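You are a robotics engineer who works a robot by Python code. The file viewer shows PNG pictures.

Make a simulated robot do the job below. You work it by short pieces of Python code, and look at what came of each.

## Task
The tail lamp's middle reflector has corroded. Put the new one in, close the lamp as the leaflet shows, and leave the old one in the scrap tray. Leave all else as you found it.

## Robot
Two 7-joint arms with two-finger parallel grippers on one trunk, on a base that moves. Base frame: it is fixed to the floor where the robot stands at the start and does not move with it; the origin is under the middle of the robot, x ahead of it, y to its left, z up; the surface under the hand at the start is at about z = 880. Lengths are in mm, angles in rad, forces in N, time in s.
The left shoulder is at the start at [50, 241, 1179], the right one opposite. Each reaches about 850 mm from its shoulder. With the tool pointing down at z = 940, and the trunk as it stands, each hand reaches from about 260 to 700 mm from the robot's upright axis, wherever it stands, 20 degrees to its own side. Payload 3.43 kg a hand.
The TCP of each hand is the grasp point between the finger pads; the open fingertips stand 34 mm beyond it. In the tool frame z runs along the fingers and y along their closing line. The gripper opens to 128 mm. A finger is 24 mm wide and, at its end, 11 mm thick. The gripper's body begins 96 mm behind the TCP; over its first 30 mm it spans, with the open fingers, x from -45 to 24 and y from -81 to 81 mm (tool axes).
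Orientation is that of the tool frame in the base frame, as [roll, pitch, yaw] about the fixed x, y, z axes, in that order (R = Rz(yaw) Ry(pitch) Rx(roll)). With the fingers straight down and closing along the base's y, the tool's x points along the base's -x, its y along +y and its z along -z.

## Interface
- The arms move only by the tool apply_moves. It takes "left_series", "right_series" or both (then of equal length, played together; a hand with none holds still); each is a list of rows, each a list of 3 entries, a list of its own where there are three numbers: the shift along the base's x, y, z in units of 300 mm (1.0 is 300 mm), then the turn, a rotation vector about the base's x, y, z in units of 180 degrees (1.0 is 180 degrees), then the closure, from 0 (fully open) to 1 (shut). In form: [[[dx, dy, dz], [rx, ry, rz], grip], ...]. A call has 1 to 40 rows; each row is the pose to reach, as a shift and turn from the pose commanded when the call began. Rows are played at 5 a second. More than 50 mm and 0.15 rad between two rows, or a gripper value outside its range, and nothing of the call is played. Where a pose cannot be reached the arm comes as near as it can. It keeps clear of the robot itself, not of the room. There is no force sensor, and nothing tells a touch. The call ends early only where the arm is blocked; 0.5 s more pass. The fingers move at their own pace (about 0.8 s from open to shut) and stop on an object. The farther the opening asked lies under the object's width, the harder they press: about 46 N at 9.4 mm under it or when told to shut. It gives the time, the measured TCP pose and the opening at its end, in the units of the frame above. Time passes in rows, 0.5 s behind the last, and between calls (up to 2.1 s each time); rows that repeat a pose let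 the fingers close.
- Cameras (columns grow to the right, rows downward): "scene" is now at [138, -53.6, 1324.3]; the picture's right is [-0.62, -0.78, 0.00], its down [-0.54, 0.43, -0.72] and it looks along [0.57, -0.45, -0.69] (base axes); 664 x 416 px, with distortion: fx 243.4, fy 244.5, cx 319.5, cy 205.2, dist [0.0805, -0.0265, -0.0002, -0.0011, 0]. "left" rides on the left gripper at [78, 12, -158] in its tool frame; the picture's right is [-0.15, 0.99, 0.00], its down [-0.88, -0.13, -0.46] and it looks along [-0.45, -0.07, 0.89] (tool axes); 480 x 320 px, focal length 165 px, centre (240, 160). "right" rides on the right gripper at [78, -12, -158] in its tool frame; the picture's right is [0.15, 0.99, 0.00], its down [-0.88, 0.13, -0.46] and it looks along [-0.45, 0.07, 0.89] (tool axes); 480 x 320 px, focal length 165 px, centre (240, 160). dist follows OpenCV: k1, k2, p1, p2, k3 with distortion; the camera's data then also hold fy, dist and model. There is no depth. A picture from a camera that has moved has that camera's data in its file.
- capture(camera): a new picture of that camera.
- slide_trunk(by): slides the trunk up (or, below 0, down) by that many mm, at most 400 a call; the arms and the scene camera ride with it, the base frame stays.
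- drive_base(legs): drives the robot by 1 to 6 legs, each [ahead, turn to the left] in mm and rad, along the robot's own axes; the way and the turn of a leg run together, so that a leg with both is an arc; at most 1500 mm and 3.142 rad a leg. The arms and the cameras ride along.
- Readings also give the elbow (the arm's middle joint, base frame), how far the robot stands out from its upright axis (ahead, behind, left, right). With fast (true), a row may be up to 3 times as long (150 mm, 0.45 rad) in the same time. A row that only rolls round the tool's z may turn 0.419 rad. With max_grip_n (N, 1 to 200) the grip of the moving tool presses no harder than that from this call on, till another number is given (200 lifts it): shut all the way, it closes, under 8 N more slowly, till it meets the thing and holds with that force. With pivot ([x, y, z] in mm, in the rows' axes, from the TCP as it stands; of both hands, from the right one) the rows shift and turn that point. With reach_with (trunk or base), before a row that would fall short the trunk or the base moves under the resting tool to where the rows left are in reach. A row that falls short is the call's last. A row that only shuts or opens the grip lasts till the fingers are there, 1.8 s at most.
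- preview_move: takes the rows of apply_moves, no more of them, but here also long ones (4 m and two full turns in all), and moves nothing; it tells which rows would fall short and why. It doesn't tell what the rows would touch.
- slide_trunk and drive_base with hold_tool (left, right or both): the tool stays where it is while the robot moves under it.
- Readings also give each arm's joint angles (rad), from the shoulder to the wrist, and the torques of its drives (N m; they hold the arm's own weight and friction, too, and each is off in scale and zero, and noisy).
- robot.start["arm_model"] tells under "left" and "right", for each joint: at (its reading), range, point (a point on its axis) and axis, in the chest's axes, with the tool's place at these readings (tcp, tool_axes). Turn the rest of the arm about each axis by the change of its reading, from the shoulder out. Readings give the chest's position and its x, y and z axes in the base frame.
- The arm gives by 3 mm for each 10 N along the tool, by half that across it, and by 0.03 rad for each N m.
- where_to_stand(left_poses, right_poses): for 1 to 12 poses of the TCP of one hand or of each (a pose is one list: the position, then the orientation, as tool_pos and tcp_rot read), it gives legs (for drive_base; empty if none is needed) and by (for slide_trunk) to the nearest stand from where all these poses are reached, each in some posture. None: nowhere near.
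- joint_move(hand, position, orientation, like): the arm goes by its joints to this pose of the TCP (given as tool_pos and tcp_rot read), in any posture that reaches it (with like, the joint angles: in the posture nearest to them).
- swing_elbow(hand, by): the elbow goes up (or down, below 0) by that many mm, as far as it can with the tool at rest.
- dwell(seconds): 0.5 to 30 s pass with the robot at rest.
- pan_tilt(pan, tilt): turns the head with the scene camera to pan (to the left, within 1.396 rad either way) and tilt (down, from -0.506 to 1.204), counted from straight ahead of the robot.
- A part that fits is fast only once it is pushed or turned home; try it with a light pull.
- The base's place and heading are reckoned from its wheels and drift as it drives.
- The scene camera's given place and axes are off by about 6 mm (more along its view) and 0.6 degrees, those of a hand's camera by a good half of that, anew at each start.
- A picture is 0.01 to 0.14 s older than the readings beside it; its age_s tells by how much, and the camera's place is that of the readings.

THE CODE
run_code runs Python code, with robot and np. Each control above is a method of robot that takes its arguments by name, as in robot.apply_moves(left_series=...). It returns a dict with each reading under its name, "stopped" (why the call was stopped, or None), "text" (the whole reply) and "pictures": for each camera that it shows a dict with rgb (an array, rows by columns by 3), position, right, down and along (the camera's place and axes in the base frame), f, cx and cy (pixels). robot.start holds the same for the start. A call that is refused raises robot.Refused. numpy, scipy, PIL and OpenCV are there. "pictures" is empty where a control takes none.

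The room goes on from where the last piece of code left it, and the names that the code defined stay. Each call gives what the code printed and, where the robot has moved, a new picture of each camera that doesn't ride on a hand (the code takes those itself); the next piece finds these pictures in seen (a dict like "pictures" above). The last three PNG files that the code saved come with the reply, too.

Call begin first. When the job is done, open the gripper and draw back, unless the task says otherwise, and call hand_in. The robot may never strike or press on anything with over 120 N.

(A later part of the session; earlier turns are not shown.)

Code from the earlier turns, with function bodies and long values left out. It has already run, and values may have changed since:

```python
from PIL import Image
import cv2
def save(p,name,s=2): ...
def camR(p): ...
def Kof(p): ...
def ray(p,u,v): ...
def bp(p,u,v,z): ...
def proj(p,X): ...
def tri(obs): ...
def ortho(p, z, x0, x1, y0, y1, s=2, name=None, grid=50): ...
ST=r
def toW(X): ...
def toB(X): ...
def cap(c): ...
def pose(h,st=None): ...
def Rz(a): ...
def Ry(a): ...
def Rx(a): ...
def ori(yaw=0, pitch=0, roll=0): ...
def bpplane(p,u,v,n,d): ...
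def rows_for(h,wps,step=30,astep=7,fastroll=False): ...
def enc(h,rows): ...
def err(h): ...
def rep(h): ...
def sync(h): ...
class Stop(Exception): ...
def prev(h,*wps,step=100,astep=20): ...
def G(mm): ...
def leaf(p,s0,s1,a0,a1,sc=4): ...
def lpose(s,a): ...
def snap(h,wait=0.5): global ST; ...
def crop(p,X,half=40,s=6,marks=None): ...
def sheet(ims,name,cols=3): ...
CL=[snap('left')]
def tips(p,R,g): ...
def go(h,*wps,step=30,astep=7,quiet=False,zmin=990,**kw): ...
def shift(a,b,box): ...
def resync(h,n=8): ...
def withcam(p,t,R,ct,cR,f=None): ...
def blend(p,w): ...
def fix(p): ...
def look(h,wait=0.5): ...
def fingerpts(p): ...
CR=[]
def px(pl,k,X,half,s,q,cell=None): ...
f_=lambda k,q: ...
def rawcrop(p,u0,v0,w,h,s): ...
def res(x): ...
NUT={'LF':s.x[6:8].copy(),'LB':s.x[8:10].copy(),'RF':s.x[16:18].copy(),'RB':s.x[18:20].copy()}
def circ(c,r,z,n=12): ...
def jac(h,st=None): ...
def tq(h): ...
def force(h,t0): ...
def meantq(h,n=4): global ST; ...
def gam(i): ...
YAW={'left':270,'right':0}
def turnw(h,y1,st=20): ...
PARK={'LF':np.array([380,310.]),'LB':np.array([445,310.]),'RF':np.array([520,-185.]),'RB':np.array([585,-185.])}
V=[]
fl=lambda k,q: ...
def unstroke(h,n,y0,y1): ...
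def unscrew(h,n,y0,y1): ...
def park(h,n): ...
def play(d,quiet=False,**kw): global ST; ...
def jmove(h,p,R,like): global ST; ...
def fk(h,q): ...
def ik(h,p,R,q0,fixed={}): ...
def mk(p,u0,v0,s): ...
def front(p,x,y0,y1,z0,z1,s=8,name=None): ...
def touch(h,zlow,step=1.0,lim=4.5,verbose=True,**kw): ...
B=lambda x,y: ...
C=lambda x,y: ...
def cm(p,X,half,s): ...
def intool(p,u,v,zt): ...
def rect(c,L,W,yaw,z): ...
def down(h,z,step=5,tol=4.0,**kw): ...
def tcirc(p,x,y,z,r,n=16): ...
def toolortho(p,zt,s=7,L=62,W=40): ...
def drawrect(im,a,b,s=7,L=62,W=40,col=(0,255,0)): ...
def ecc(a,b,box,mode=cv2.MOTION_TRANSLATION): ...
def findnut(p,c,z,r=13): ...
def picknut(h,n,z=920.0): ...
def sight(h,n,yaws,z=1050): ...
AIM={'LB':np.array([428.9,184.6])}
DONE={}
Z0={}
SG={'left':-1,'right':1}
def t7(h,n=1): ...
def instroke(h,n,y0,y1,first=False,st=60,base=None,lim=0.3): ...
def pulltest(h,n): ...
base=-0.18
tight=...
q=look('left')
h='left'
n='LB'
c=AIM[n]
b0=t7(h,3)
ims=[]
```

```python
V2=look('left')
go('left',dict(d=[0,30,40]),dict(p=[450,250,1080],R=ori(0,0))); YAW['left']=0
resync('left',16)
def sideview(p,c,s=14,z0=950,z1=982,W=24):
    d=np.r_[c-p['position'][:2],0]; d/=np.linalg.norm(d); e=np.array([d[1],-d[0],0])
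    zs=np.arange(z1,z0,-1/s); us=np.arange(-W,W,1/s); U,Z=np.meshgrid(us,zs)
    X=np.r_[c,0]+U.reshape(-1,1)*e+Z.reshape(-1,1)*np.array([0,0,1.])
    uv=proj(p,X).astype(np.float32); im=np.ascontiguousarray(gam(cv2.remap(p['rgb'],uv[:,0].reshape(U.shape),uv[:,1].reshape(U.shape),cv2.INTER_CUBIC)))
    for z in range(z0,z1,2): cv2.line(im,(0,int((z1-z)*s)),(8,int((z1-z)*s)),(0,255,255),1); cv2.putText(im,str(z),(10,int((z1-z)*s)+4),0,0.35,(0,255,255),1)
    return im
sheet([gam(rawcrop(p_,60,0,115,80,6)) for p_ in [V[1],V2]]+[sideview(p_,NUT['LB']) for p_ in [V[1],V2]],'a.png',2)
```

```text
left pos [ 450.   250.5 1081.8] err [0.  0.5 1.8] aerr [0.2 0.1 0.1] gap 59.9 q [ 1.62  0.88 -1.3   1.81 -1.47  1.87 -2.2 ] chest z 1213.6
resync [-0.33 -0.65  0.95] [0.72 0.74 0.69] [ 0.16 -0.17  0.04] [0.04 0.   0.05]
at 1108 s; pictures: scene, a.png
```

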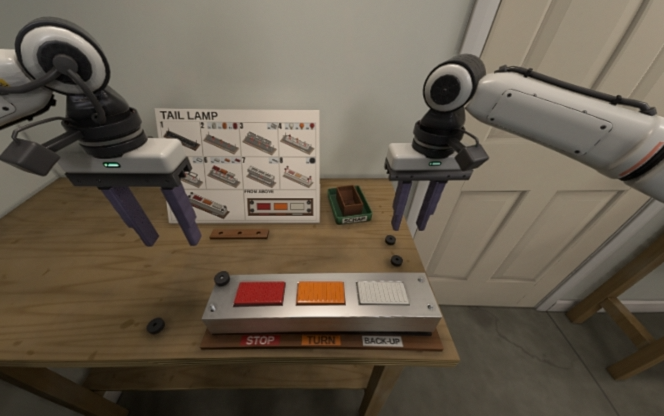

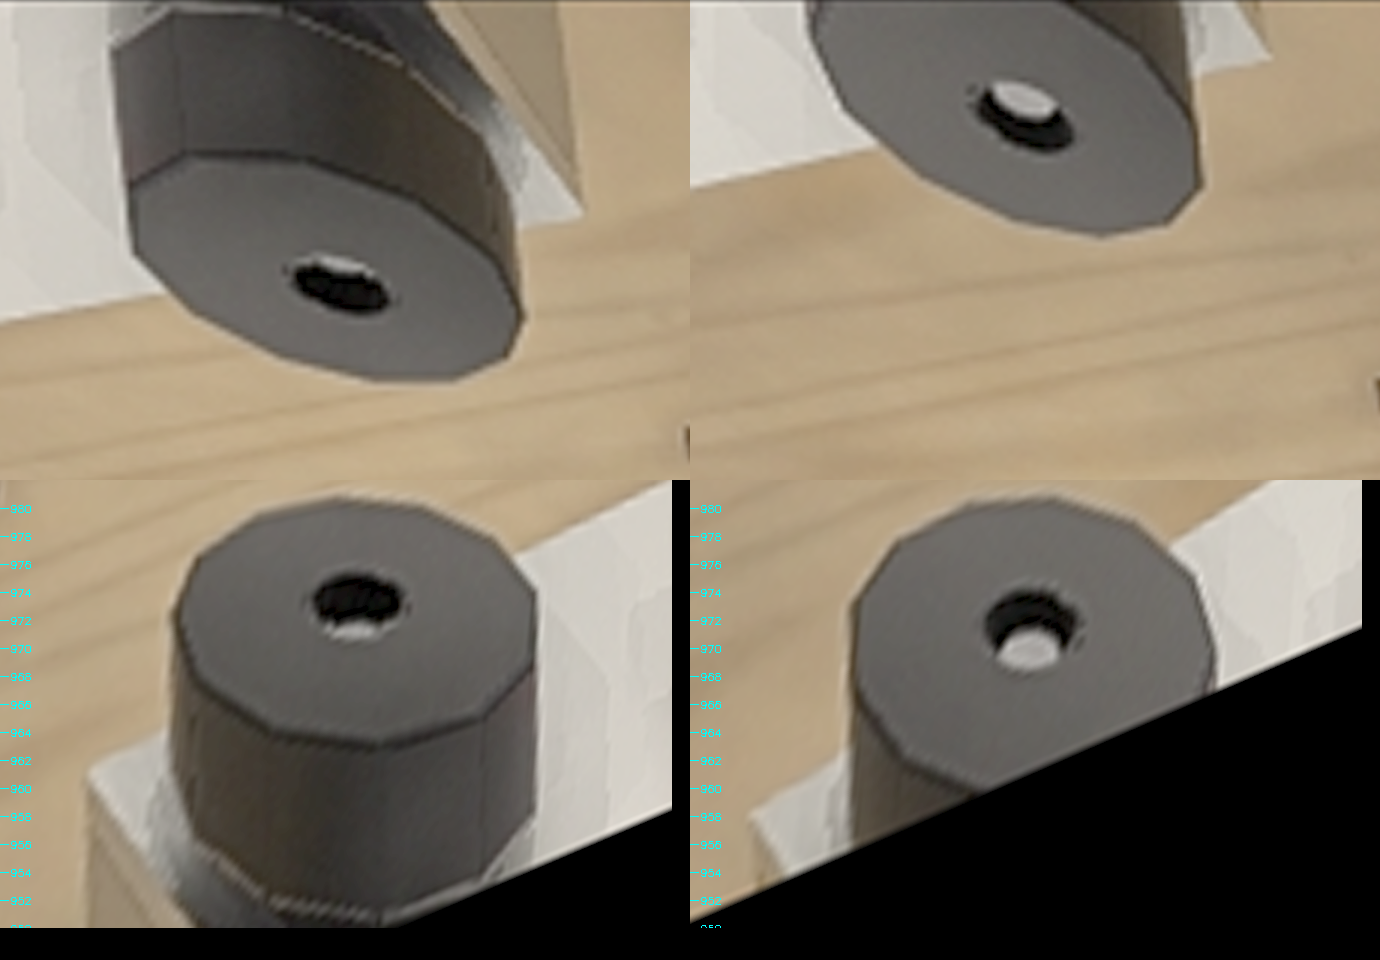

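```python
h='left'; n='LB'; c=AIM[n]
go(h,dict(p=[*c,1040],g=G(36)),*turnw(h,-30),dict(p=[*c,1012]),quiet=True,zmin=975); down(h,994.5)
q=look(h); a=gam(crop(q,[*c,972],22,11,circ(c,13,971.5)))
b0=t7(h,3); print('free',b0)
go(h,dict(g=1),dict(n=3),quiet=True,max_grip_n=20,zmin=958); print(ST['left_finger_gap'])
log=[]
for y in range(-15,271,15):
    w=turnw(h,y); w[-1]['d']=[0,0,15/360]; go(h,*w,quiet=True,zmin=956); log.append((y+30,round(t7(h)-b0,2),ST['left_finger_gap'],round(float(pose(h)[0][2]),1)))
print(log)
q=look(h); sheet([a,gam(crop(q,[*c,972],22,11))],'a.png',2)
```

```text
left pos [429.1 184.5 994.1] err [ 0.2 -0.1 -0.4] aerr [ 0.2  0.3 -0.1] gap 35.9 q [ 1.47  0.78 -1.41  1.93 -1.6   1.69 -2.52] chest z 1217.8
free -0.12333333333333334
25.0
[(15, 0.21, 25.0, 994.2), (30, 0.18, 25.0, 994.2), (45, 0.18, 25.0, 994.2), (60, 0.13, 25.0, 994.2), (75, 0.1, 25.0, 994.2), (90, 0.09, 25.0, 994.3), (105, 0.08, 25.0, 994.3), (120, 0.1, 25.0, 994.3), (135, 0.1, 25.0, 994.4), (150, 0.04, 25.0, 994.4), (165, 0.05, 25.0, 994.4), (180, 0.07, 25.0, 994.5), (195, 0.07, 25.0, 994.5), (210, 0.05, 25.0, 994.6), (225, 0.07, 25.0, 994.6), (240, 0.08, 25.0, 994.6), (255, 0.1, 25.0, 994.3), (270, 0.06, 25.0, 994.3), (285, 0.08, 25.0, 994.4), (300, 0.1, 25.0, 994.4)]
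at 1127 s; pictures: scene, a.png
```

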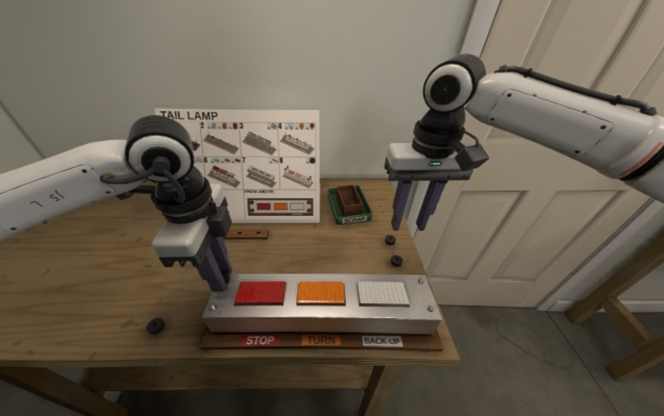

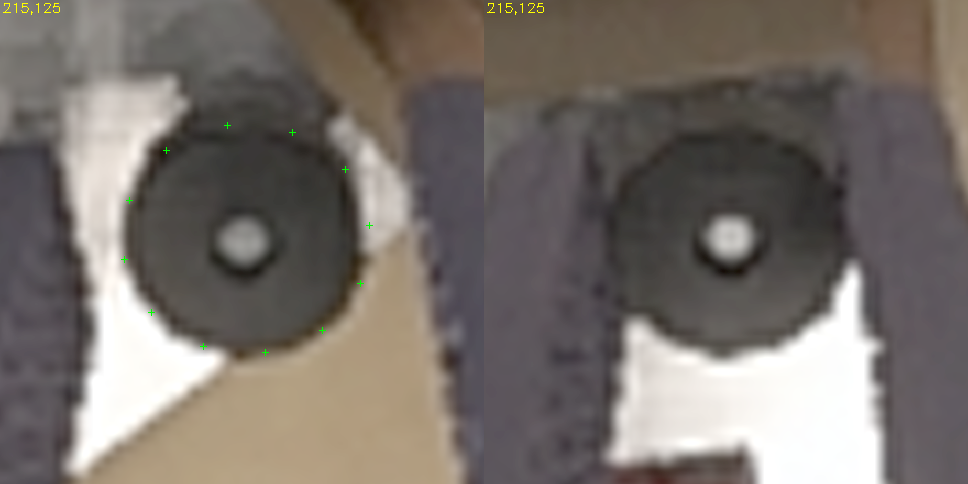

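```python
DONE['LB']=1520
go('left',dict(g=G(36)),dict(n=3),dict(d=[0,0,15],step=5),dict(p=[*c,1050]),*turnw('left',0),dict(p=[*PARK['LF'],1050]),zmin=958)
picknut('right','RF',920.0)
SV=sight('right','RF',[90,150,210])
```

```text
left pos [ 379.5  311.8 1049.6] err [-0.5  1.8 -0.4] aerr [0.2 0.2 0.1] gap 36.3 q [ 1.44  1.21 -1.22  2.1  -1.5   1.8  -2.25] chest z 1226.7
right pos [ 525.  -180.8  920.6] err [-0.  -0.8  0.6] aerr [-0.   0.1 -0. ] gap 37.6 q [ 1.35  0.59 -1.46  1.47  1.39 -1.54  0.87] chest z 1227.9
gaps 24.7 24.5
at 1153 s; pictures: scene, a.png
```

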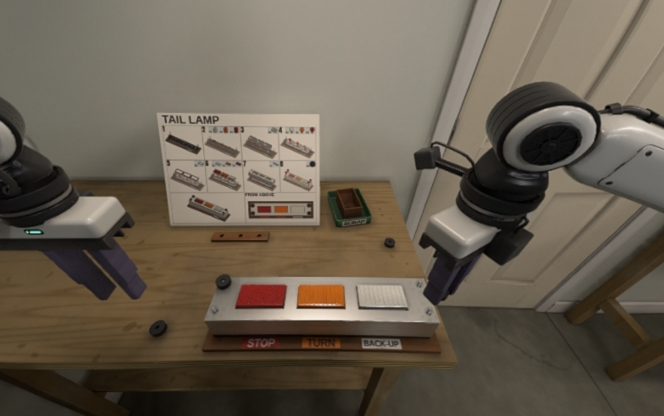

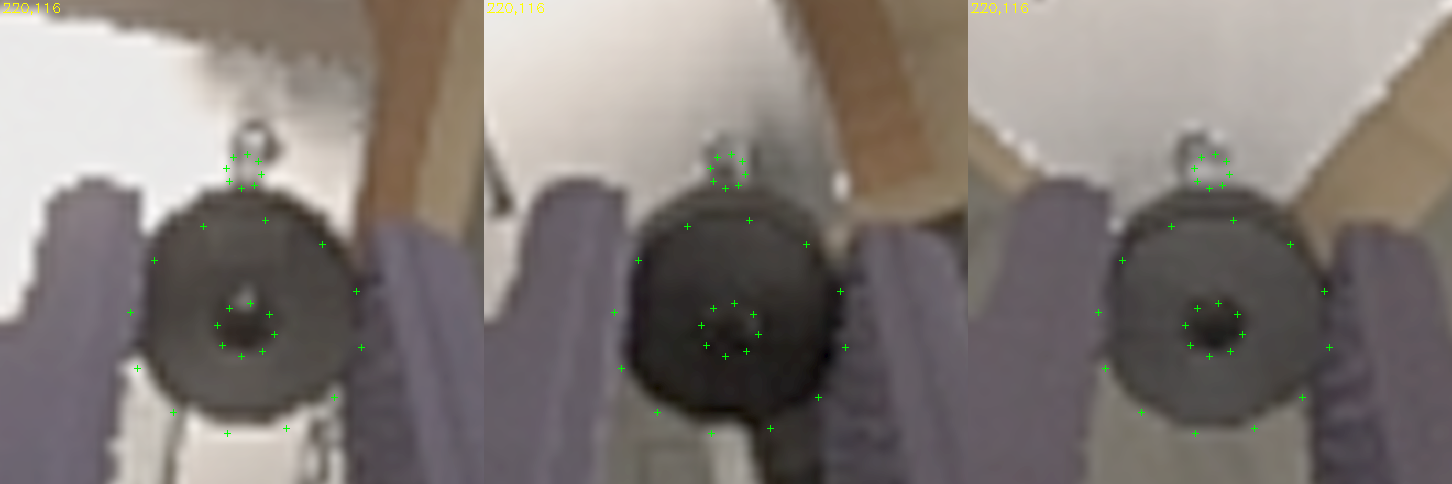

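```python
AIM['RF']=NUT['RF']+[-1.0,1.0]
def onstud(h,n):
    go(h,dict(p=[*AIM[n],1050]),quiet=True); p=look(h)
    a=gam(crop(p,p['T'][0]+p['T'][1][:,2]*50,22,11,np.r_[tcirc(p,0,0,1050-970.5,2.5,8),tcirc(p,0,0,22.5,3.2,8)]))
    go(h,dict(p=[*AIM[n],1020],step=10),dict(p=[*AIM[n],1012],step=4),zmin=975,quiet=True)
    zc=touch(h,993,lim=3.5); print('contact',zc)
    q=look(h); sheet([a,gam(crop(q,q['T'][0]+[0,0,-25],22,11))],'a.png',2)
    return zc
zc=onstud('right','RF')
```

```text
touch [(1011.0, 1010.1, 1.0), (1010.0, 1009.6, -0.1), (1009.0, 1009.7, -0.7), (1008.0, 1008.8, -0.6), (1007.0, 1007.1, -0.9), (1006.0, 1006.6, -0.7), (1005.0, 1005.9, -0.6), (1004.0, 1004.4, -0.7), (1003.0, 1003.6, -0.9), (1002.0, 1002.4, -0.5), (1001.0, 1001.9, -0.1), (1000.0, 998.9, 1.1), (999.0, 998.9, -0.8), (998.0, 998.9, -4.0), (997.0, 998.9, -6.0)]
contact 999.0003971184946
at 1164 s; pictures: scene, a.png
```

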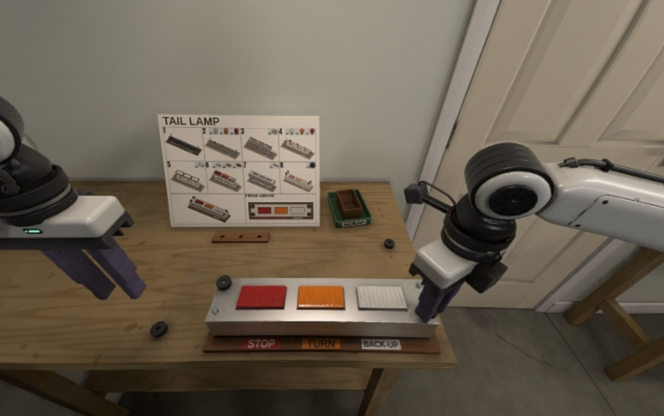

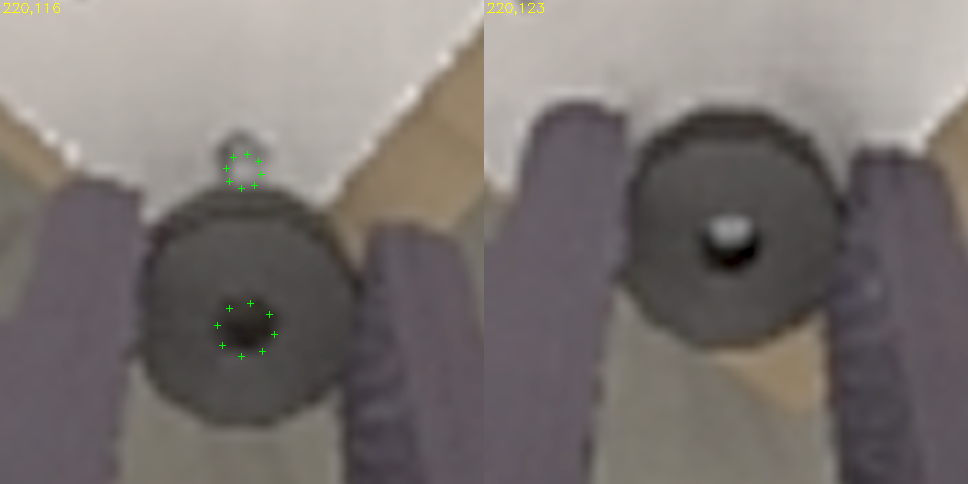

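```python
BASE={'LB':-0.18}
def rundown(h,n,zc,y0,y1,lim=0.085):
    DONE[n]=0; Z0[n]=zc; AIM[n]=(AIM[n]+NUT[n])/2 if False else AIM[n]
    tight,log=instroke(h,n,y0,y1,first=True); T=[l[1] for l in log]
    ok=pulltest(h,n); print('caught',ok)
    if not ok: return False
    for i in range(2):
        tight,log=instroke(h,n,y0,y1,base=np.median(T),lim=0.2); T+=[l[1] for l in log]
    BASE[n]=float(np.median(T)); print('base',BASE[n])
    for i in range(2):
        tight,log=instroke(h,n,y0,y1,st=30,base=BASE[n],lim=lim)
        if tight: break
    return tight
def letgo(h,n): go(h,dict(p=[*AIM[n],Z0[n]-DONE[n]/360]),dict(g=G(36)),dict(n=3),dict(d=[0,0,15],step=5),dict(p=[*AIM[n],1050]),*turnw(h,0),zmin=957,quiet=True)
print(rundown('right','RF',zc,210,-90),DONE)
q=look('right'); sheet([gam(crop(q,q['T'][0]+[0,0,-25],22,11))],'a.png',1)
```

```text
RF [(60, -0.17, 1000.2, 24.3), (120, -0.15, 998.7, 24.3), (180, -0.2, 998.5, 24.3), (240, -0.12, 997.6, 24.3), (300, -0.11, 998.2, 24.3)]
pull 998.2 998.2 [1.49 0.11 4.21]
caught True
RF [(360, -0.16, 998.6, 25.8), (420, -0.16, 998.7, 25.8), (480, -0.14, 998.5, 25.8), (540, -0.15, 998.6, 25.8), (600, -0.15, 998.4, 25.8)]
RF [(660, -0.16, 997.5, 26.1), (720, -0.15, 997.3, 26.1), (780, -0.15, 997.1, 26.1), (840, -0.16, 996.3, 26.1), (900, -0.17, 996.1, 26.0)]
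base -0.15
RF [(930, -0.15, 995.0, 24.3), (960, -0.12, 995.0, 24.3), (990, -0.11, 994.9, 24.3), (1020, -0.2, 996.2, 24.3), (1050, -0.16, 996.1, 24.3), (1080, -0.21, 996.0, 24.3), (1110, -0.1, 995.9, 24.3), (1140, -0.12, 995.9, 24.3), (1170, -0.1, 995.8, 24.3), (1200, -0.09, 995.7, 24.3)]
RF [(1230, -0.11, 995.7, 25.7), (1260, -0.1, 995.8, 25.7), (1290, -0.08, 995.7, 25.7), (1320, -0.05, 995.7, 25.7)]
True {'LB': 1520, 'RF': 1320}
at 1220 s; pictures: scene, a.png
```

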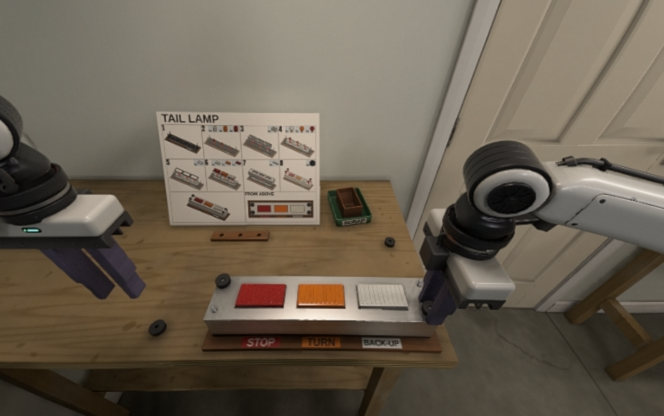

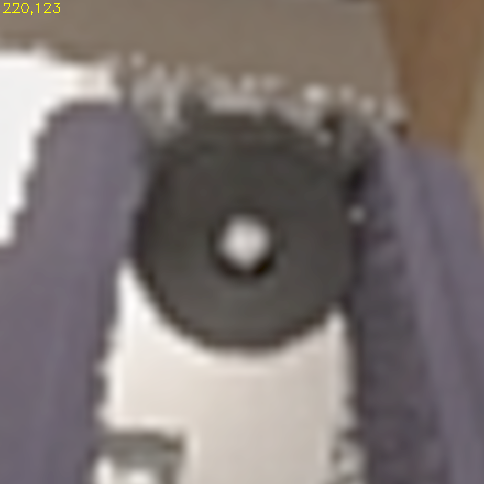

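```python
letgo('right','RF'); go('right',dict(p=[*PARK['RB'],1050]),quiet=True)
go('left',dict(p=[*PARK['LF'],950],g=G(38),step=20),zmin=912); q=look('left')
Image.fromarray(gam(crop(q,[*PARK['LF'],897],25,7,circ(PARK['LF'],13,897.5)))).save('b.png')
def nutthere(q,c,z=897):
    im=ortho(q,z,c[0]-20,c[0]+20,c[1]-20,c[1]+20,2,None,grid=0).astype(float); yy,xx=np.mgrid[:80,:80]; r=np.hypot(yy-40,xx-40)/2
    rb=im[...,0]-im[...,2]; ring=rb[(r>5)&(r<10.5)]; print('nut colour',np.percentile(ring,[50,97]),'table',np.median(rb[r>19]))
    return np.percentile(ring,97)<0.5*np.median(rb[r>19])
if nutthere(q,PARK['LF']):
    picknut('left','LF'); SV=sight('left','LF',[90,180,270])
```

```text
left pos [381.8 310.5 949.7] err [ 1.8  0.5 -0.3] aerr [0.3 0.4 0.1] gap 38.5 q [ 1.23  1.22 -1.32  2.11 -1.7   1.58 -2.27] chest z 1225.8
nut colour [6. 9.] table 38.0
left pos [380.2 311.  918.3] err [ 0.2  1.  -1.7] aerr [0.3 0.4 0.1] gap 38.5 q [ 1.13  1.21 -1.33  2.08 -1.79  1.5  -2.27] chest z 1231.2
gaps 26.1 25.7
at 1249 s; pictures: scene, b.png, a.png
```

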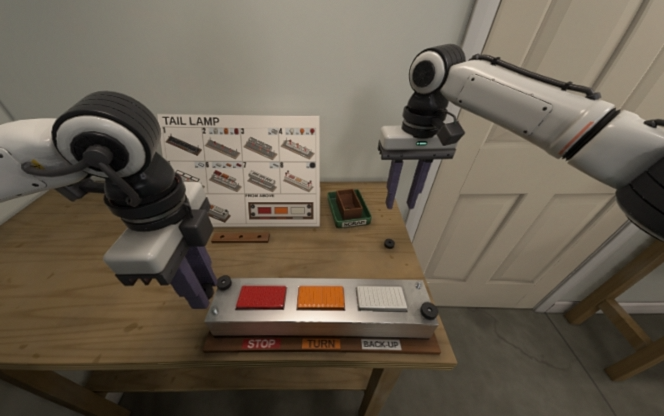

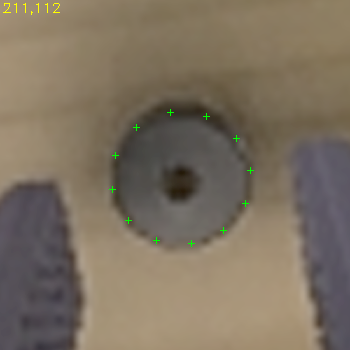

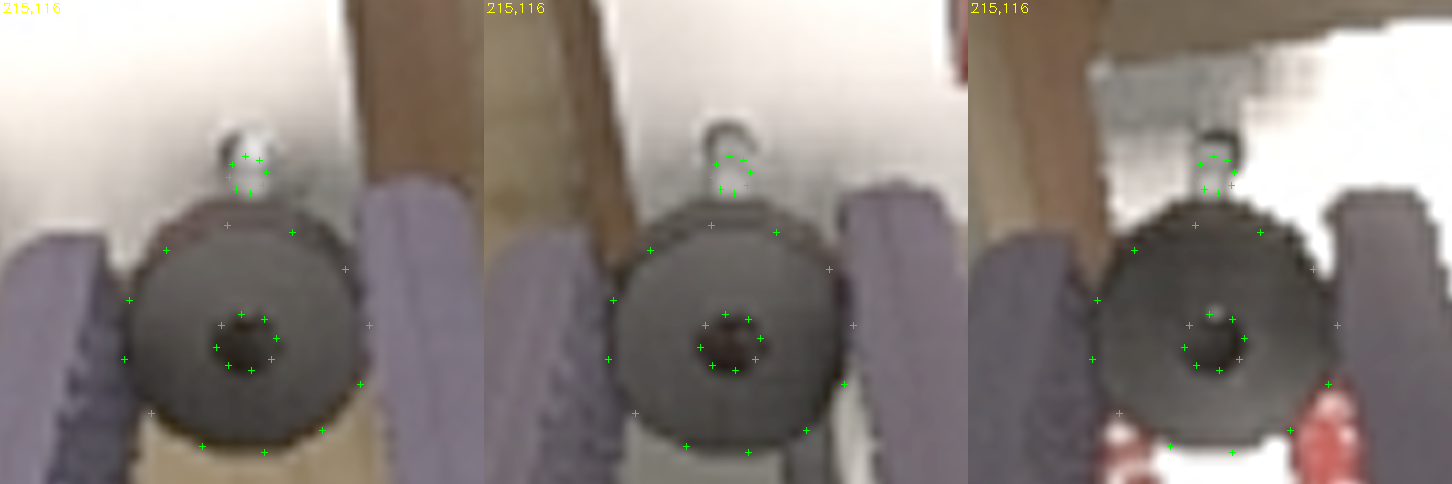

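```python
AIM['LF']=NUT['LF']+[-0.1,0.0]
zc=onstud('left','LF')
if zc is not None and zc<1002:
    print(rundown('left','LF',zc,270,-30),DONE)
```

```text
touch [(1011.0, 1009.9, 0.8), (1010.0, 1008.1, 0.4), (1009.0, 1008.1, 0.8), (1008.0, 1006.7, 0.1), (1007.0, 1006.2, -1.3), (1006.0, 1006.2, -2.5), (1005.0, 1005.7, -0.3), (1004.0, 1002.9, 0.4), (1003.0, 1002.1, 0.0), (1002.0, 1001.1, 0.0), (1001.0, 1000.1, -0.1), (1000.0, 999.1, 0.0), (999.0, 998.6, -0.7), (998.0, 998.6, -6.0)]
contact 1000.2476351535875
LF [(60, -0.22, 998.4, 25.6), (120, -0.19, 998.2, 25.6), (180, -0.11, 997.7, 25.6), (240, -0.18, 997.5, 25.6), (300, -0.13, 997.3, 25.6)]
pull 997.3 997.4 [-1.52  2.06  6.94]
caught True
LF [(360, -0.17, 999.0, 24.5), (420, -0.17, 998.5, 24.5), (480, -0.17, 998.1, 24.2), (540, -0.18, 997.6, 24.4), (600, -0.19, 997.3, 24.4)]
LF [(660, -0.17, 996.5, 25.8), (720, -0.2, 996.1, 25.8), (780, -0.19, 996.0, 25.9), (840, -0.17, 996.2, 25.8), (900, -0.18, 996.3, 25.8)]
base -0.18
LF [(930, -0.15, 997.2, 25.8), (960, -0.19, 997.1, 25.8), (990, -0.18, 997.0, 25.8), (1020, -0.19, 992.7, 24.2), (1050, -0.16, 992.6, 24.2), (1080, -0.16, 992.2, 24.2), (1110, -0.19, 992.1, 24.2), (1140, -0.18, 991.7, 24.2), (1170, -0.17, 991.6, 24.2), (1200, -0.22, 992.7, 24.2)]
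LF [(1230, -0.15, 994.9, 25.9), (1260, -0.18, 994.8, 25.9), (1290, -0.22, 994.7, 25.9), (1320, -0.21, 994.3, 25.9), (1350, -0.21, 994.2, 25.9), (1380, -0.2, 994.2, 25.9), (1410, -0.2, 994.8, 25.9), (1440, -0.1, 994.7, 25.9), (1470, -0.23, 994.6, 25.9), (1500, -0.28, 993.8, 25.9)]
True {'LB': 1520, 'RF': 1320, 'LF': 1500}
at 1321 s; pictures: scene, a.png
```

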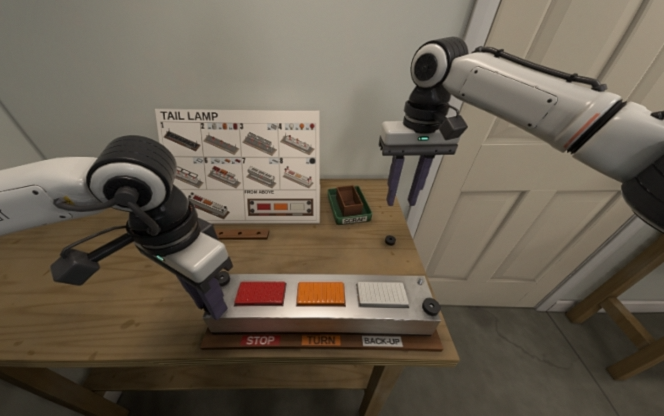

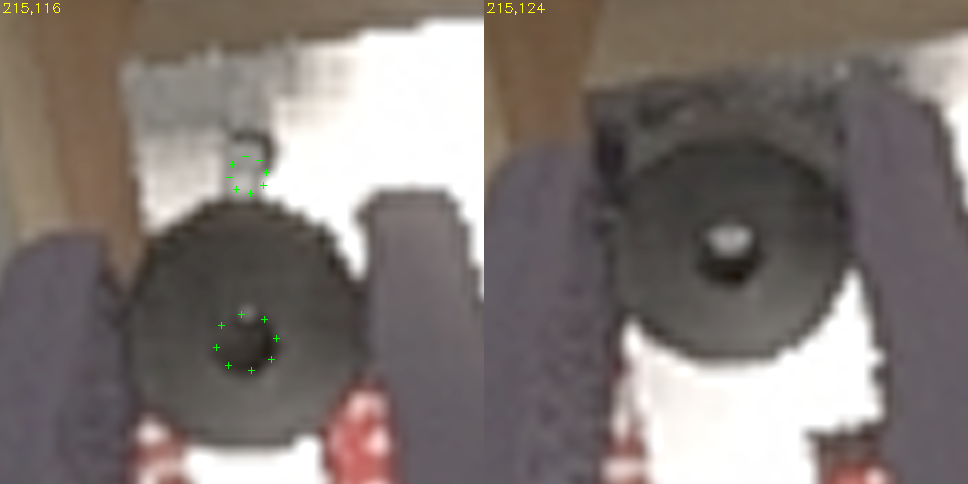

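```python
letgo('left','LF'); go('left',dict(p=[400,300,1060]),quiet=True)
go('right',dict(p=[*PARK['RB'],950],g=G(38),step=20),zmin=912); q=look('right')
Image.fromarray(gam(crop(q,[*PARK['RB'],897],25,7,circ(PARK['RB'],13,897.5)))).save('b.png')
if nutthere(q,PARK['RB']):
    picknut('right','RB'); SV=sight('right','RB',[90,150,210])
```

```text
right pos [ 589.6 -180.4  949.8] err [-0.4 -0.4 -0.2] aerr [-0.   0.4 -0. ] gap 38.0 q [ 1.44  0.42 -1.43  1.1   1.42 -1.6   0.67] chest z 1219.1
nut colour [3. 5.] table 40.0
right pos [ 590.5 -179.6  919.2] err [ 0.5  0.4 -0.8] aerr [-0.   0.5 -0.1] gap 38.0 q [ 1.4   0.42 -1.46  1.08  1.41 -1.54  0.66] chest z 1218.7
gaps 24.7 24.2
at 1346 s; pictures: scene, b.png, a.png
```

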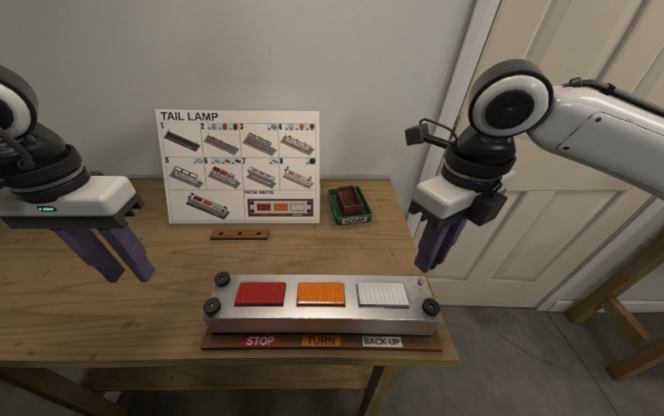

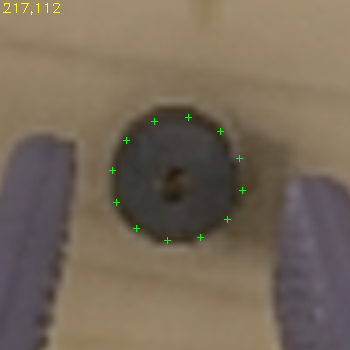

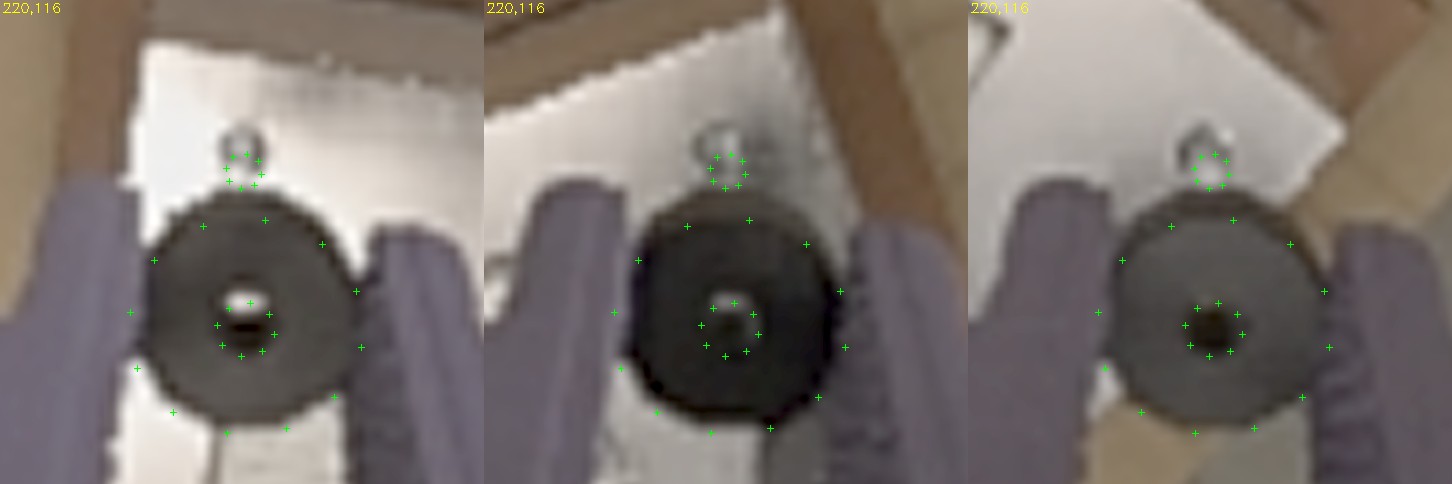

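```python
AIM['RB']=NUT['RB']+[-0.1,0.8]
zc=onstud('right','RB')
if zc is not None and zc<1002:
    print(rundown('right','RB',zc,210,-90),DONE)
```

```text
touch [(1011.0, 1010.6, -1.2), (1010.0, 1011.2, -1.2), (1009.0, 1009.0, -0.9), (1008.0, 1007.4, -0.7), (1007.0, 1008.0, -1.0), (1006.0, 1007.9, -1.2), (1005.0, 1004.4, -1.0), (1004.0, 1003.2, -1.1), (1003.0, 1003.1, 0.6), (1002.0, 1002.9, -0.4), (1001.0, 1001.5, -1.8), (1000.0, 1000.7, -1.3), (999.0, 998.8, -1.2), (998.0, 998.8, -4.9)]
contact 999.4253827345722
RB [(60, -0.13, 998.6, 24.2), (120, -0.13, 998.5, 24.2), (180, -0.14, 998.3, 24.2), (240, -0.14, 997.9, 24.2), (300, -0.15, 997.7, 24.2)]
pull 997.7 997.7 [-1.25 -0.15  7.49]
caught True
RB [(360, -0.12, 997.8, 25.8), (420, -0.09, 997.7, 25.8), (480, -0.15, 997.5, 25.8), (540, -0.15, 997.1, 25.8), (600, -0.13, 996.9, 25.8)]
RB [(660, -0.19, 996.1, 26.0), (720, -0.13, 995.9, 26.0), (780, -0.14, 995.7, 26.0), (840, -0.14, 996.3, 25.9), (900, -0.21, 996.1, 25.9)]
base -0.14
RB [(930, -0.14, 996.4, 24.6), (960, -0.16, 996.3, 24.6), (990, -0.15, 996.2, 24.6), (1020, -0.13, 995.0, 24.6), (1050, -0.14, 994.9, 24.6), (1080, -0.18, 994.8, 24.6), (1110, -0.12, 994.7, 24.6), (1140, -0.17, 995.8, 24.6), (1170, -0.13, 995.7, 24.6), (1200, -0.15, 995.6, 24.6)]
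RB [(1230, -0.11, 994.7, 25.8), (1260, -0.21, 994.6, 25.8), (1290, -0.11, 994.5, 25.8), (1320, -0.13, 994.4, 25.8), (1350, -0.05, 995.0, 25.8)]
True {'LB': 1520, 'RF': 1320, 'LF': 1500, 'RB': 1350}
at 1412 s; pictures: scene, a.png
```

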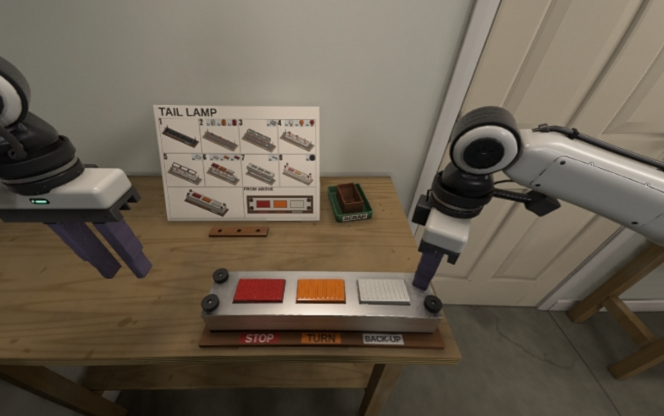

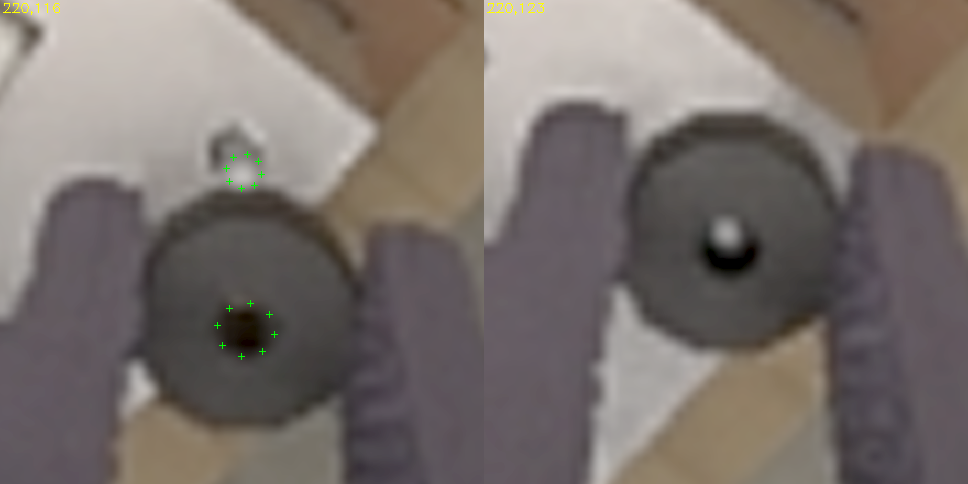

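```python
def snug(h,n,lim,maxturn=240,st=15,grip=28):
    c=AIM[n]; y0={'left':240,'right':180}[h]
    go(h,dict(p=[*c,1040],g=G(36)),*turnw(h,y0+10),dict(p=[*c,1012]),quiet=True,zmin=975); down(h,995.3)
    go(h,*turnw(h,y0),quiet=True,zmin=958); b0=t7(h,3)
    go(h,dict(g=1),dict(n=3),quiet=True,max_grip_n=grip,zmin=958)
    log=[]; y=y0; hit=False
    while y0-y<maxturn:
        y-=st; w=turnw(h,y); w[-1]['d']=[0,0,-st/360]; go(h,*w,quiet=True,zmin=956); DONE[n]+=st
        t=SG[h]*(t7(h,3)-BASE[n]); log.append((DONE[n],round(t,2),ST[h+'_finger_gap']))
        if t>lim: hit=True; break
    print(n,'free',round(b0,2),'base',BASE[n],log)
    go(h,dict(g=G(36)),dict(n=3),dict(d=[0,0,15],step=5),dict(p=[*c,1050]),*turnw(h,0),zmin=957,quiet=True)
    return hit
letgo('right','RB')
snug('right','RB',0.16); snug('right','RF',0.16)
go('right',dict(p=[420,-300,1070]),quiet=True)
snug('left','LB',0.16); snug('left','LF',0.16)
print(DONE)
```

```text
right pos [ 427.7 -187.   994.6] err [ 1.1 -0.3 -0.7] aerr [0.  0.  0.1] gap 35.8 q [ 1.35  0.78 -1.24  1.95  1.49 -1.79 -2.18] chest z 1208.6
RB free -0.2 base -0.14 [(1365, -0.14, 24.7), (1380, 0.05, 24.3), (1395, 0.03, 24.3), (1410, 0.08, 24.3), (1425, 0.07, 24.3), (1440, 0.06, 24.2), (1455, 0.09, 24.2), (1470, 0.08, 24.2), (1485, 0.11, 24.2), (1500, 0.12, 24.2), (1515, 0.14, 24.2), (1530, 0.14, 24.2), (1545, 0.17, 24.2)]
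right pos [ 373.8 -186.4  994.6] err [-0.7  0.1 -0.7] aerr [ 0.  -0.5 -0. ] gap 36.0 q [ 1.29  0.84 -1.19  2.16  1.5  -1.81 -2.04] chest z 1214.3
RF free -0.19 base -0.15 [(1335, -0.06, 25.7), (1350, -0.01, 25.7), (1365, -0.05, 25.7), (1380, -0.06, 25.7), (1395, -0.07, 25.7), (1410, -0.01, 25.7), (1425, -0.07, 25.7), (1440, 0.05, 25.7), (1455, 0.07, 25.7), (1470, 0.07, 25.7), (1485, 0.08, 25.7), (1500, 0.17, 26.0)]
left pos [429.5 184.5 992.3] err [ 0.6 -0.1 -3. ] aerr [ 0.1 -0.3 -0.1] gap 35.9 q [ 1.63  0.8  -1.58  1.94 -1.52  1.58  2.36] chest z 1209.5
LB free -0.11 base -0.18 [(1535, 0.01, 25.6), (1550, 0.09, 24.2), (1565, 0.04, 24.2), (1580, 0.08, 24.2), (1595, 0.16, 24.2)]
left pos [376.6 186.  993.6] err [-0.6  0.8 -1.7] aerr [ 0.  -0.1 -0.2] gap 36.5 q [ 1.63  0.87 -1.59  2.14 -1.52  1.57  2.49] chest z 1216.3
LF free -0.12 base -0.18 [(1515, 0.11, 25.8), (1530, 0.1, 25.8), (1545, 0.11, 25.8), (1560, 0.07, 25.9), (1575, 0.03, 24.3), (1590, 0.14, 24.1), (1605, 0.17, 24.1)]
{'LB': 1595, 'RF': 1500, 'LF': 1605, 'RB': 1545}
at 1526 s; pictures: scene
```

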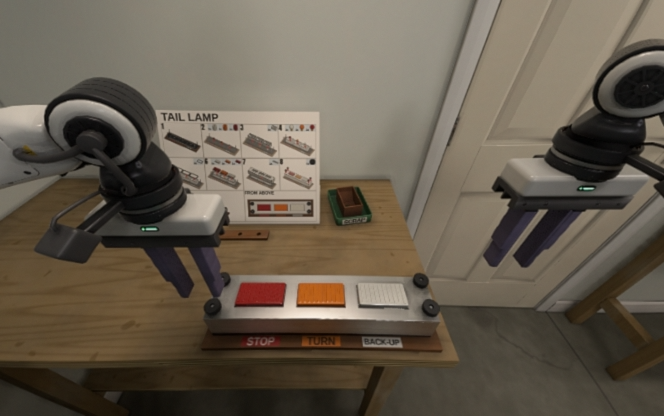

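```python
go('left',dict(p=[420,300,1070]),quiet=True)
snug('right','RB',0.17,maxturn=120,st=10); snug('right','RF',0.17,maxturn=120,st=10)
go('right',dict(p=[420,-300,1070]),quiet=True)
snug('left','LB',0.17,maxturn=120,st=10); snug('left','LF',0.15,maxturn=60,st=10)
print(DONE)
```

```text
right pos [ 426.2 -187.1  995.6] err [-0.4 -0.4  0.3] aerr [-0.1 -0.1 -0.1] gap 36.0 q [ 1.42  0.79 -1.34  1.95  1.52 -1.73 -2.17] chest z 1215.9
RB free -0.22 base -0.14 [(1555, -0.1, 24.4), (1565, 0.35, 24.1)]
right pos [ 373.9 -186.1  995.8] err [-0.6  0.5  0.5] aerr [ 0.1 -0.2  0.1] gap 36.1 q [ 1.41  0.87 -1.32  2.15  1.55 -1.74 -2.04] chest z 1212.6
RF free -0.21 base -0.15 [(1510, 0.03, 25.8), (1520, -0.02, 25.0), (1530, 0.41, 24.5)]
left pos [429.4 184.7 993.9] err [ 0.5  0.1 -1.4] aerr [ 0.1 -0.4  0. ] gap 36.1 q [ 1.65  0.8  -1.61  1.94 -1.52  1.57  2.37] chest z 1211.2
LB free -0.1 base -0.18 [(1605, 0.12, 25.7), (1615, 0.13, 25.7), (1625, 0.06, 25.8), (1635, -0.05, 25.2), (1645, 0.13, 24.1), (1655, 0.15, 24.1), (1665, 0.15, 24.1), (1675, 0.2, 24.1)]
left pos [377.4 185.5 994.2] err [ 0.2  0.3 -1.1] aerr [ 0.2 -0.3  0. ] gap 36.3 q [ 1.72  0.87 -1.68  2.15 -1.49  1.52  2.5 ] chest z 1212.5
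LF free -0.11 base -0.18 [(1615, -0.12, 24.8), (1625, 0.06, 24.2), (1635, 0.17, 24.2)]
{'LB': 1675, 'RF': 1530, 'LF': 1635, 'RB': 1565}
at 1609 s; pictures: scene
```

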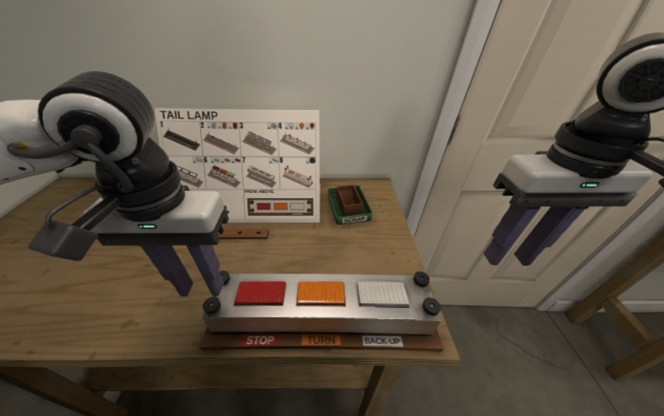

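```python
snug('left','LB',0.31,maxturn=200,st=8); snug('left','LF',0.31,maxturn=200,st=8)
print(DONE)
```

```text
left pos [429.5 184.9 994.5] err [ 0.6  0.3 -0.8] aerr [ 0.1 -0.1 -0.1] gap 36.3 q [ 1.6   0.79 -1.56  1.94 -1.54  1.6   2.37] chest z 1214.8
LB free -0.11 base -0.18 [(1683, 0.12, 25.8), (1691, 0.09, 25.9), (1699, 0.02, 25.4), (1707, -0.12, 24.1), (1715, 0.17, 24.0), (1723, 0.19, 24.0), (1731, 0.19, 24.0), (1739, 0.18, 24.0), (1747, 0.23, 24.1), (1755, 0.22, 24.1), (1763, 0.23, 24.1), (1771, 0.27, 24.2), (1779, 0.28, 24.2), (1787, 0.18, 25.1), (1795, 0.13, 25.7), (1803, 0.18, 25.9), (1811, 0.03, 25.3), (1819, -0.06, 24.8), (1827, 0.09, 24.2), (1835, 0.21, 25.2), (1843, 0.14, 25.6), (1851, 0.13, 25.9), (1859, 0.11, 26.0), (1867, -0.07, 24.6), (1875, 0.23, 24.2)]
left pos [377.9 186.1 995.8] err [0.7 0.9 0.5] aerr [ 0.1 -0.4  0.2] gap 36.2 q [ 1.74  0.87 -1.7   2.15 -1.48  1.51  2.49] chest z 1212.5
LF free -0.1 base -0.18 [(1643, 0.09, 25.9), (1651, 0.02, 25.6), (1659, -0.08, 25.0), (1667, 0.11, 24.2), (1675, 0.16, 24.2), (1683, 0.19, 24.2), (1691, 0.21, 24.2), (1699, 0.15, 24.2), (1707, 0.16, 24.1), (1715, 0.24, 24.1), (1723, 0.24, 24.1), (1731, 0.25, 24.1), (1739, 0.29, 24.1), (1747, 0.3, 24.2), (1755, 0.22, 25.1), (1763, 0.14, 25.6), (1771, 0.1, 26.0), (1779, 0.01, 25.1), (1787, -0.17, 24.5), (1795, 0.38, 24.1)]
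{'LB': 1875, 'RF': 1530, 'LF': 1795, 'RB': 1565}
at 1706 s; pictures: scene
```

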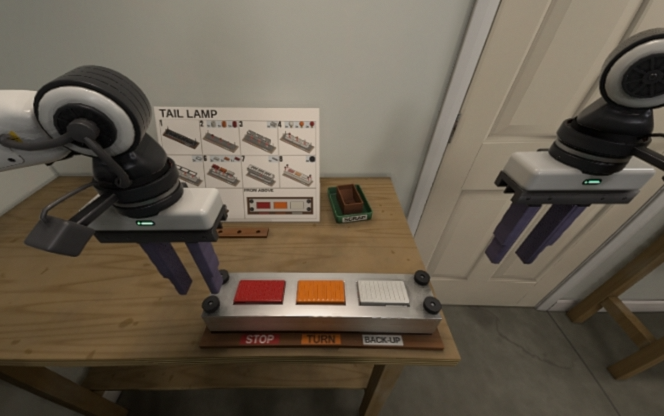

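```python
go('left',dict(p=[420,300,1070]),quiet=True)
def snug2(h,n,lim=0.24,maxturn=200,st=8,grip=28):
    c=AIM[n]; y0={'left':240,'right':180}[h]
    go(h,dict(p=[*c,1040],g=G(36)),*turnw(h,y0+10),dict(p=[*c,1012]),quiet=True,zmin=975); down(h,995.3)
    go(h,*turnw(h,y0),dict(g=1),dict(n=3),quiet=True,max_grip_n=grip,zmin=958)
    log=[]; y=y0; flat=False
    while y0-y<maxturn:
        y-=st; w=turnw(h,y); w[-1]['d']=[0,0,-st/360]; go(h,*w,quiet=True,zmin=956); DONE[n]+=st
        t=SG[h]*(t7(h,3)-BASE[n]); g=ST[h+'_finger_gap']; log.append((DONE[n],round(t,2),g))
        if len(log)>1 and min(log[-1][1],log[-2][1])>lim: break
        if flat and g>25.0: break
        flat=flat or g<24.5
    print(n,log)
    go(h,dict(g=G(36)),dict(n=3),dict(d=[0,0,15],step=5),dict(p=[*c,1050]),*turnw(h,0),zmin=957,quiet=True)
snug2('right','RB'); snug2('right','RF'); print(DONE)
```

```text
right pos [ 426.6 -186.   995.3] err [-0.   0.7  0. ] aerr [-0.  -0.2 -0.2] gap 36.3 q [ 1.42  0.79 -1.33  1.95  1.52 -1.73 -2.17] chest z 1214.0
RB [(1573, -0.04, 25.5), (1581, -0.09, 24.3), (1589, 0.44, 24.5), (1597, 0.24, 25.6)]
right pos [ 374.7 -187.3  994.3] err [ 0.2 -0.7 -1. ] aerr [ 0.1 -0.2 -0.2] gap 35.8 q [ 1.3   0.85 -1.21  2.15  1.51 -1.8  -2.05] chest z 1216.1
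RF [(1538, 0.12, 25.7), (1546, -0.01, 25.3), (1554, -0.11, 24.6), (1562, 0.39, 24.5), (1570, 0.33, 25.2)]
{'LB': 1875, 'RF': 1570, 'LF': 1795, 'RB': 1597}
at 1747 s; pictures: scene
```

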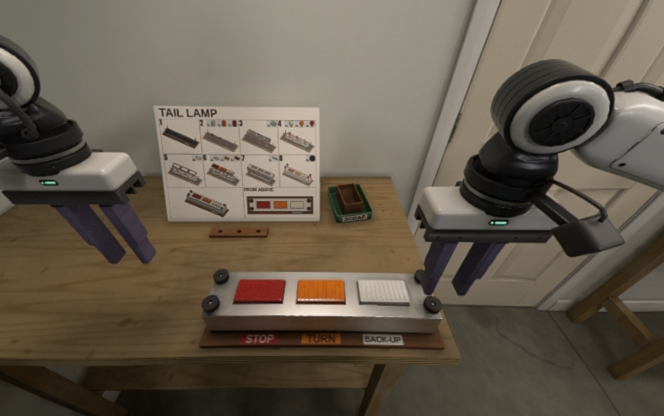

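```python
go('right',dict(p=[460,-185,1045],R=ori(0,30),g=G(60))); go('right',dict(p=[460,-185,1040])); F1=look('right')
go('right',dict(p=[420,-185,1060],R=ori(0,40)),dict(p=[400,-185,1040])); F3=look('right')
go('right',dict(p=[420,-330,1090],R=ori(0)),quiet=True)
go('left',dict(p=[450,175,1040],R=ori(0,35),g=G(60))); go('left',dict(p=[450,175,1020]),zmin=980); F2=look('left')
go('left',dict(p=[420,175,1050],R=ori(0,40)),dict(p=[400,175,1040])); F4=look('left')
go('left',dict(p=[420,300,1080],R=ori(0)),quiet=True)
ims=[]
for p_,n in [(fix(CL[9]),'LB'),(F2,'LB'),(fix(CL[9]),'LF'),(F2,'LF'),(fix(CR[7]),'RB'),(F1,'RB'),(fix(CR[7]),'RF'),(F1,'RF')]:
    ims.append(gam(crop(p_,[*NUT[n],970],22,8)))
sheet(ims,'a.png',4)
sheet([front(F4,360.5,110,220,888,980,6),front(F3,359.5,-220,-110,888,980,6)],'b.png',2)
```

```text
right pos [ 460.9 -185.8 1045.6] err [ 0.9 -0.8  0.6] aerr [-0.2  0.4 -0.2] gap 60.4 q [ 1.47  0.89 -1.31  2.26  1.13 -1.64  1.31] chest z 1211.9
right pos [ 460.3 -185.  1041.2] err [ 0.3 -0.   1.2] aerr [-0.1  0.5 -0.1] gap 60.4 q [ 1.46  0.89 -1.31  2.26  1.12 -1.63  1.31] chest z 1211.9
STOPPED None
clock: 1750.1
left_tool_pos: [936.1, -268.5, 1069.4]
left_tcp_rot: [3.137, -0.002, 1.362]
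left_finger_gap: 36.4
left_joint angles: [1.728, 1.091, -1.452, 1.925, -1.41, 1.791, -2.283]
left_joint torques: [10.47, -1.09, 5.1, -0.98, 0.08, 0.11, -0.12]
left_elbow: [1180.9, -107.8, 1239.4]
right_tool_pos: [461.1, -170.2, 1059.1]
right_tcp_rot: [-3.14, 0.682, 1.36]
right_finger_gap: 60.4
right_joint angles: [1.457, 0.944, -1.307, 2.506, 0.983, -1.688, 1.466]
right_joint torques: [7.36, 0.62, 4.85, 0.62, -0.79, 0.17, -0.17]
right_elbow: [204.6, 57.3, 1195.2]
right hand out of reach, approached as far as the arm can: row 2 (row 2: joint 4 at its end (1 is at the shoulder); short by 3.0 mm and 0.017 rad)
right joints allow a turn about the tool's z of: [1.745, -4.712]
trunk travel left (down, up): [-383.0, 18.0]
robot x, y, heading: [730.9, 200.0, -1.781]
stands out: [463.0, 280.0, 572.0, 545.0]
chest position: [730.5, 199.6, 1211.9]
chest axes: [[-0.2086, -0.978, -0.0001], [0.978, -0.2086, 0.0], [0.0, -0.0001, 1.0]]
head pan, tilt: [0.002, 0.7]
right pos [ 422.8 -184.5 1059.1] err [22.8  0.5 19.1] aerr [-0.1  0.9 -0.1] gap 60.4 q [ 1.46  0.94 -1.31  2.51  0.98 -1.69  1.47] chest z 1211.9
Traceback (most recent call last):
  File "code113", line 3, in <module>
    go('right',dict(p=[420,-185,1060],R=ori(0,40)),dict(p=[400,-185,1040])); F3=look('right')
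    ~~^^^^^^^^^^^^^^^^^^^^^^^^^^^^^^^^^^^^^^^^^^^^^^^^^^^^^^^^^^^^^^^^^^^^^
  File "code12", line 10, in go
    return play({h:rows},quiet=quiet,**kw)
  File "code34", line 15, in play
    raise Stop(r['stopped'])
Stop: None
at 1750 s; pictures: scene
```

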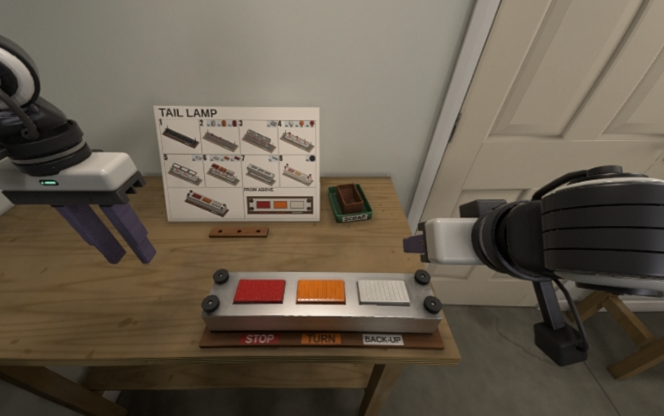

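```python
F3=look('right')
go('right',dict(p=[450,-230,1080],R=ori(0,25)),dict(p=[420,-330,1090],R=ori(0)),quiet=True)
go('left',dict(p=[450,175,1040],R=ori(0,35),g=G(60))); go('left',dict(p=[450,175,1020]),zmin=980); F2=look('left')
go('left',dict(p=[428,175,1059],R=ori(0,38))); F4=look('left')
go('left',dict(p=[420,300,1080],R=ori(0)),quiet=True)
ims=[]
for p_,n in [(fix(CL[9]),'LB'),(F2,'LB'),(fix(CL[9]),'LF'),(F2,'LF'),(fix(CR[7]),'RB'),(F1,'RB'),(fix(CR[7]),'RF'),(F1,'RF')]:
    ims.append(gam(crop(p_,[*NUT[n],970],22,8)))
sheet(ims,'a.png',4)
sheet([front(F4,361,110,220,885,985,6),front(F3,359.5,-220,-110,885,985,6)],'b.png',2)
```

```text
left pos [ 449.7  174.1 1040.6] err [-0.3 -0.9  0.6] aerr [0.3 0.2 0.1] gap 60.4 q [ 1.63  0.89 -1.54  2.36 -2.1   1.54 -1.67] chest z 1213.2
left pos [ 451.5  175.3 1020.8] err [1.5 0.3 0.8] aerr [0.3 0.3 0.1] gap 60.4 q [ 1.59  0.89 -1.58  2.36 -2.16  1.52 -1.65] chest z 1213.2
left pos [ 426.1  175.5 1058.9] err [-1.9  0.5 -0.1] aerr [0.2 0.5 0.1] gap 60.4 q [ 1.66  0.91 -1.51  2.46 -2.09  1.6  -1.6 ] chest z 1213.2
at 1758 s; pictures: scene, a.png, b.png
```

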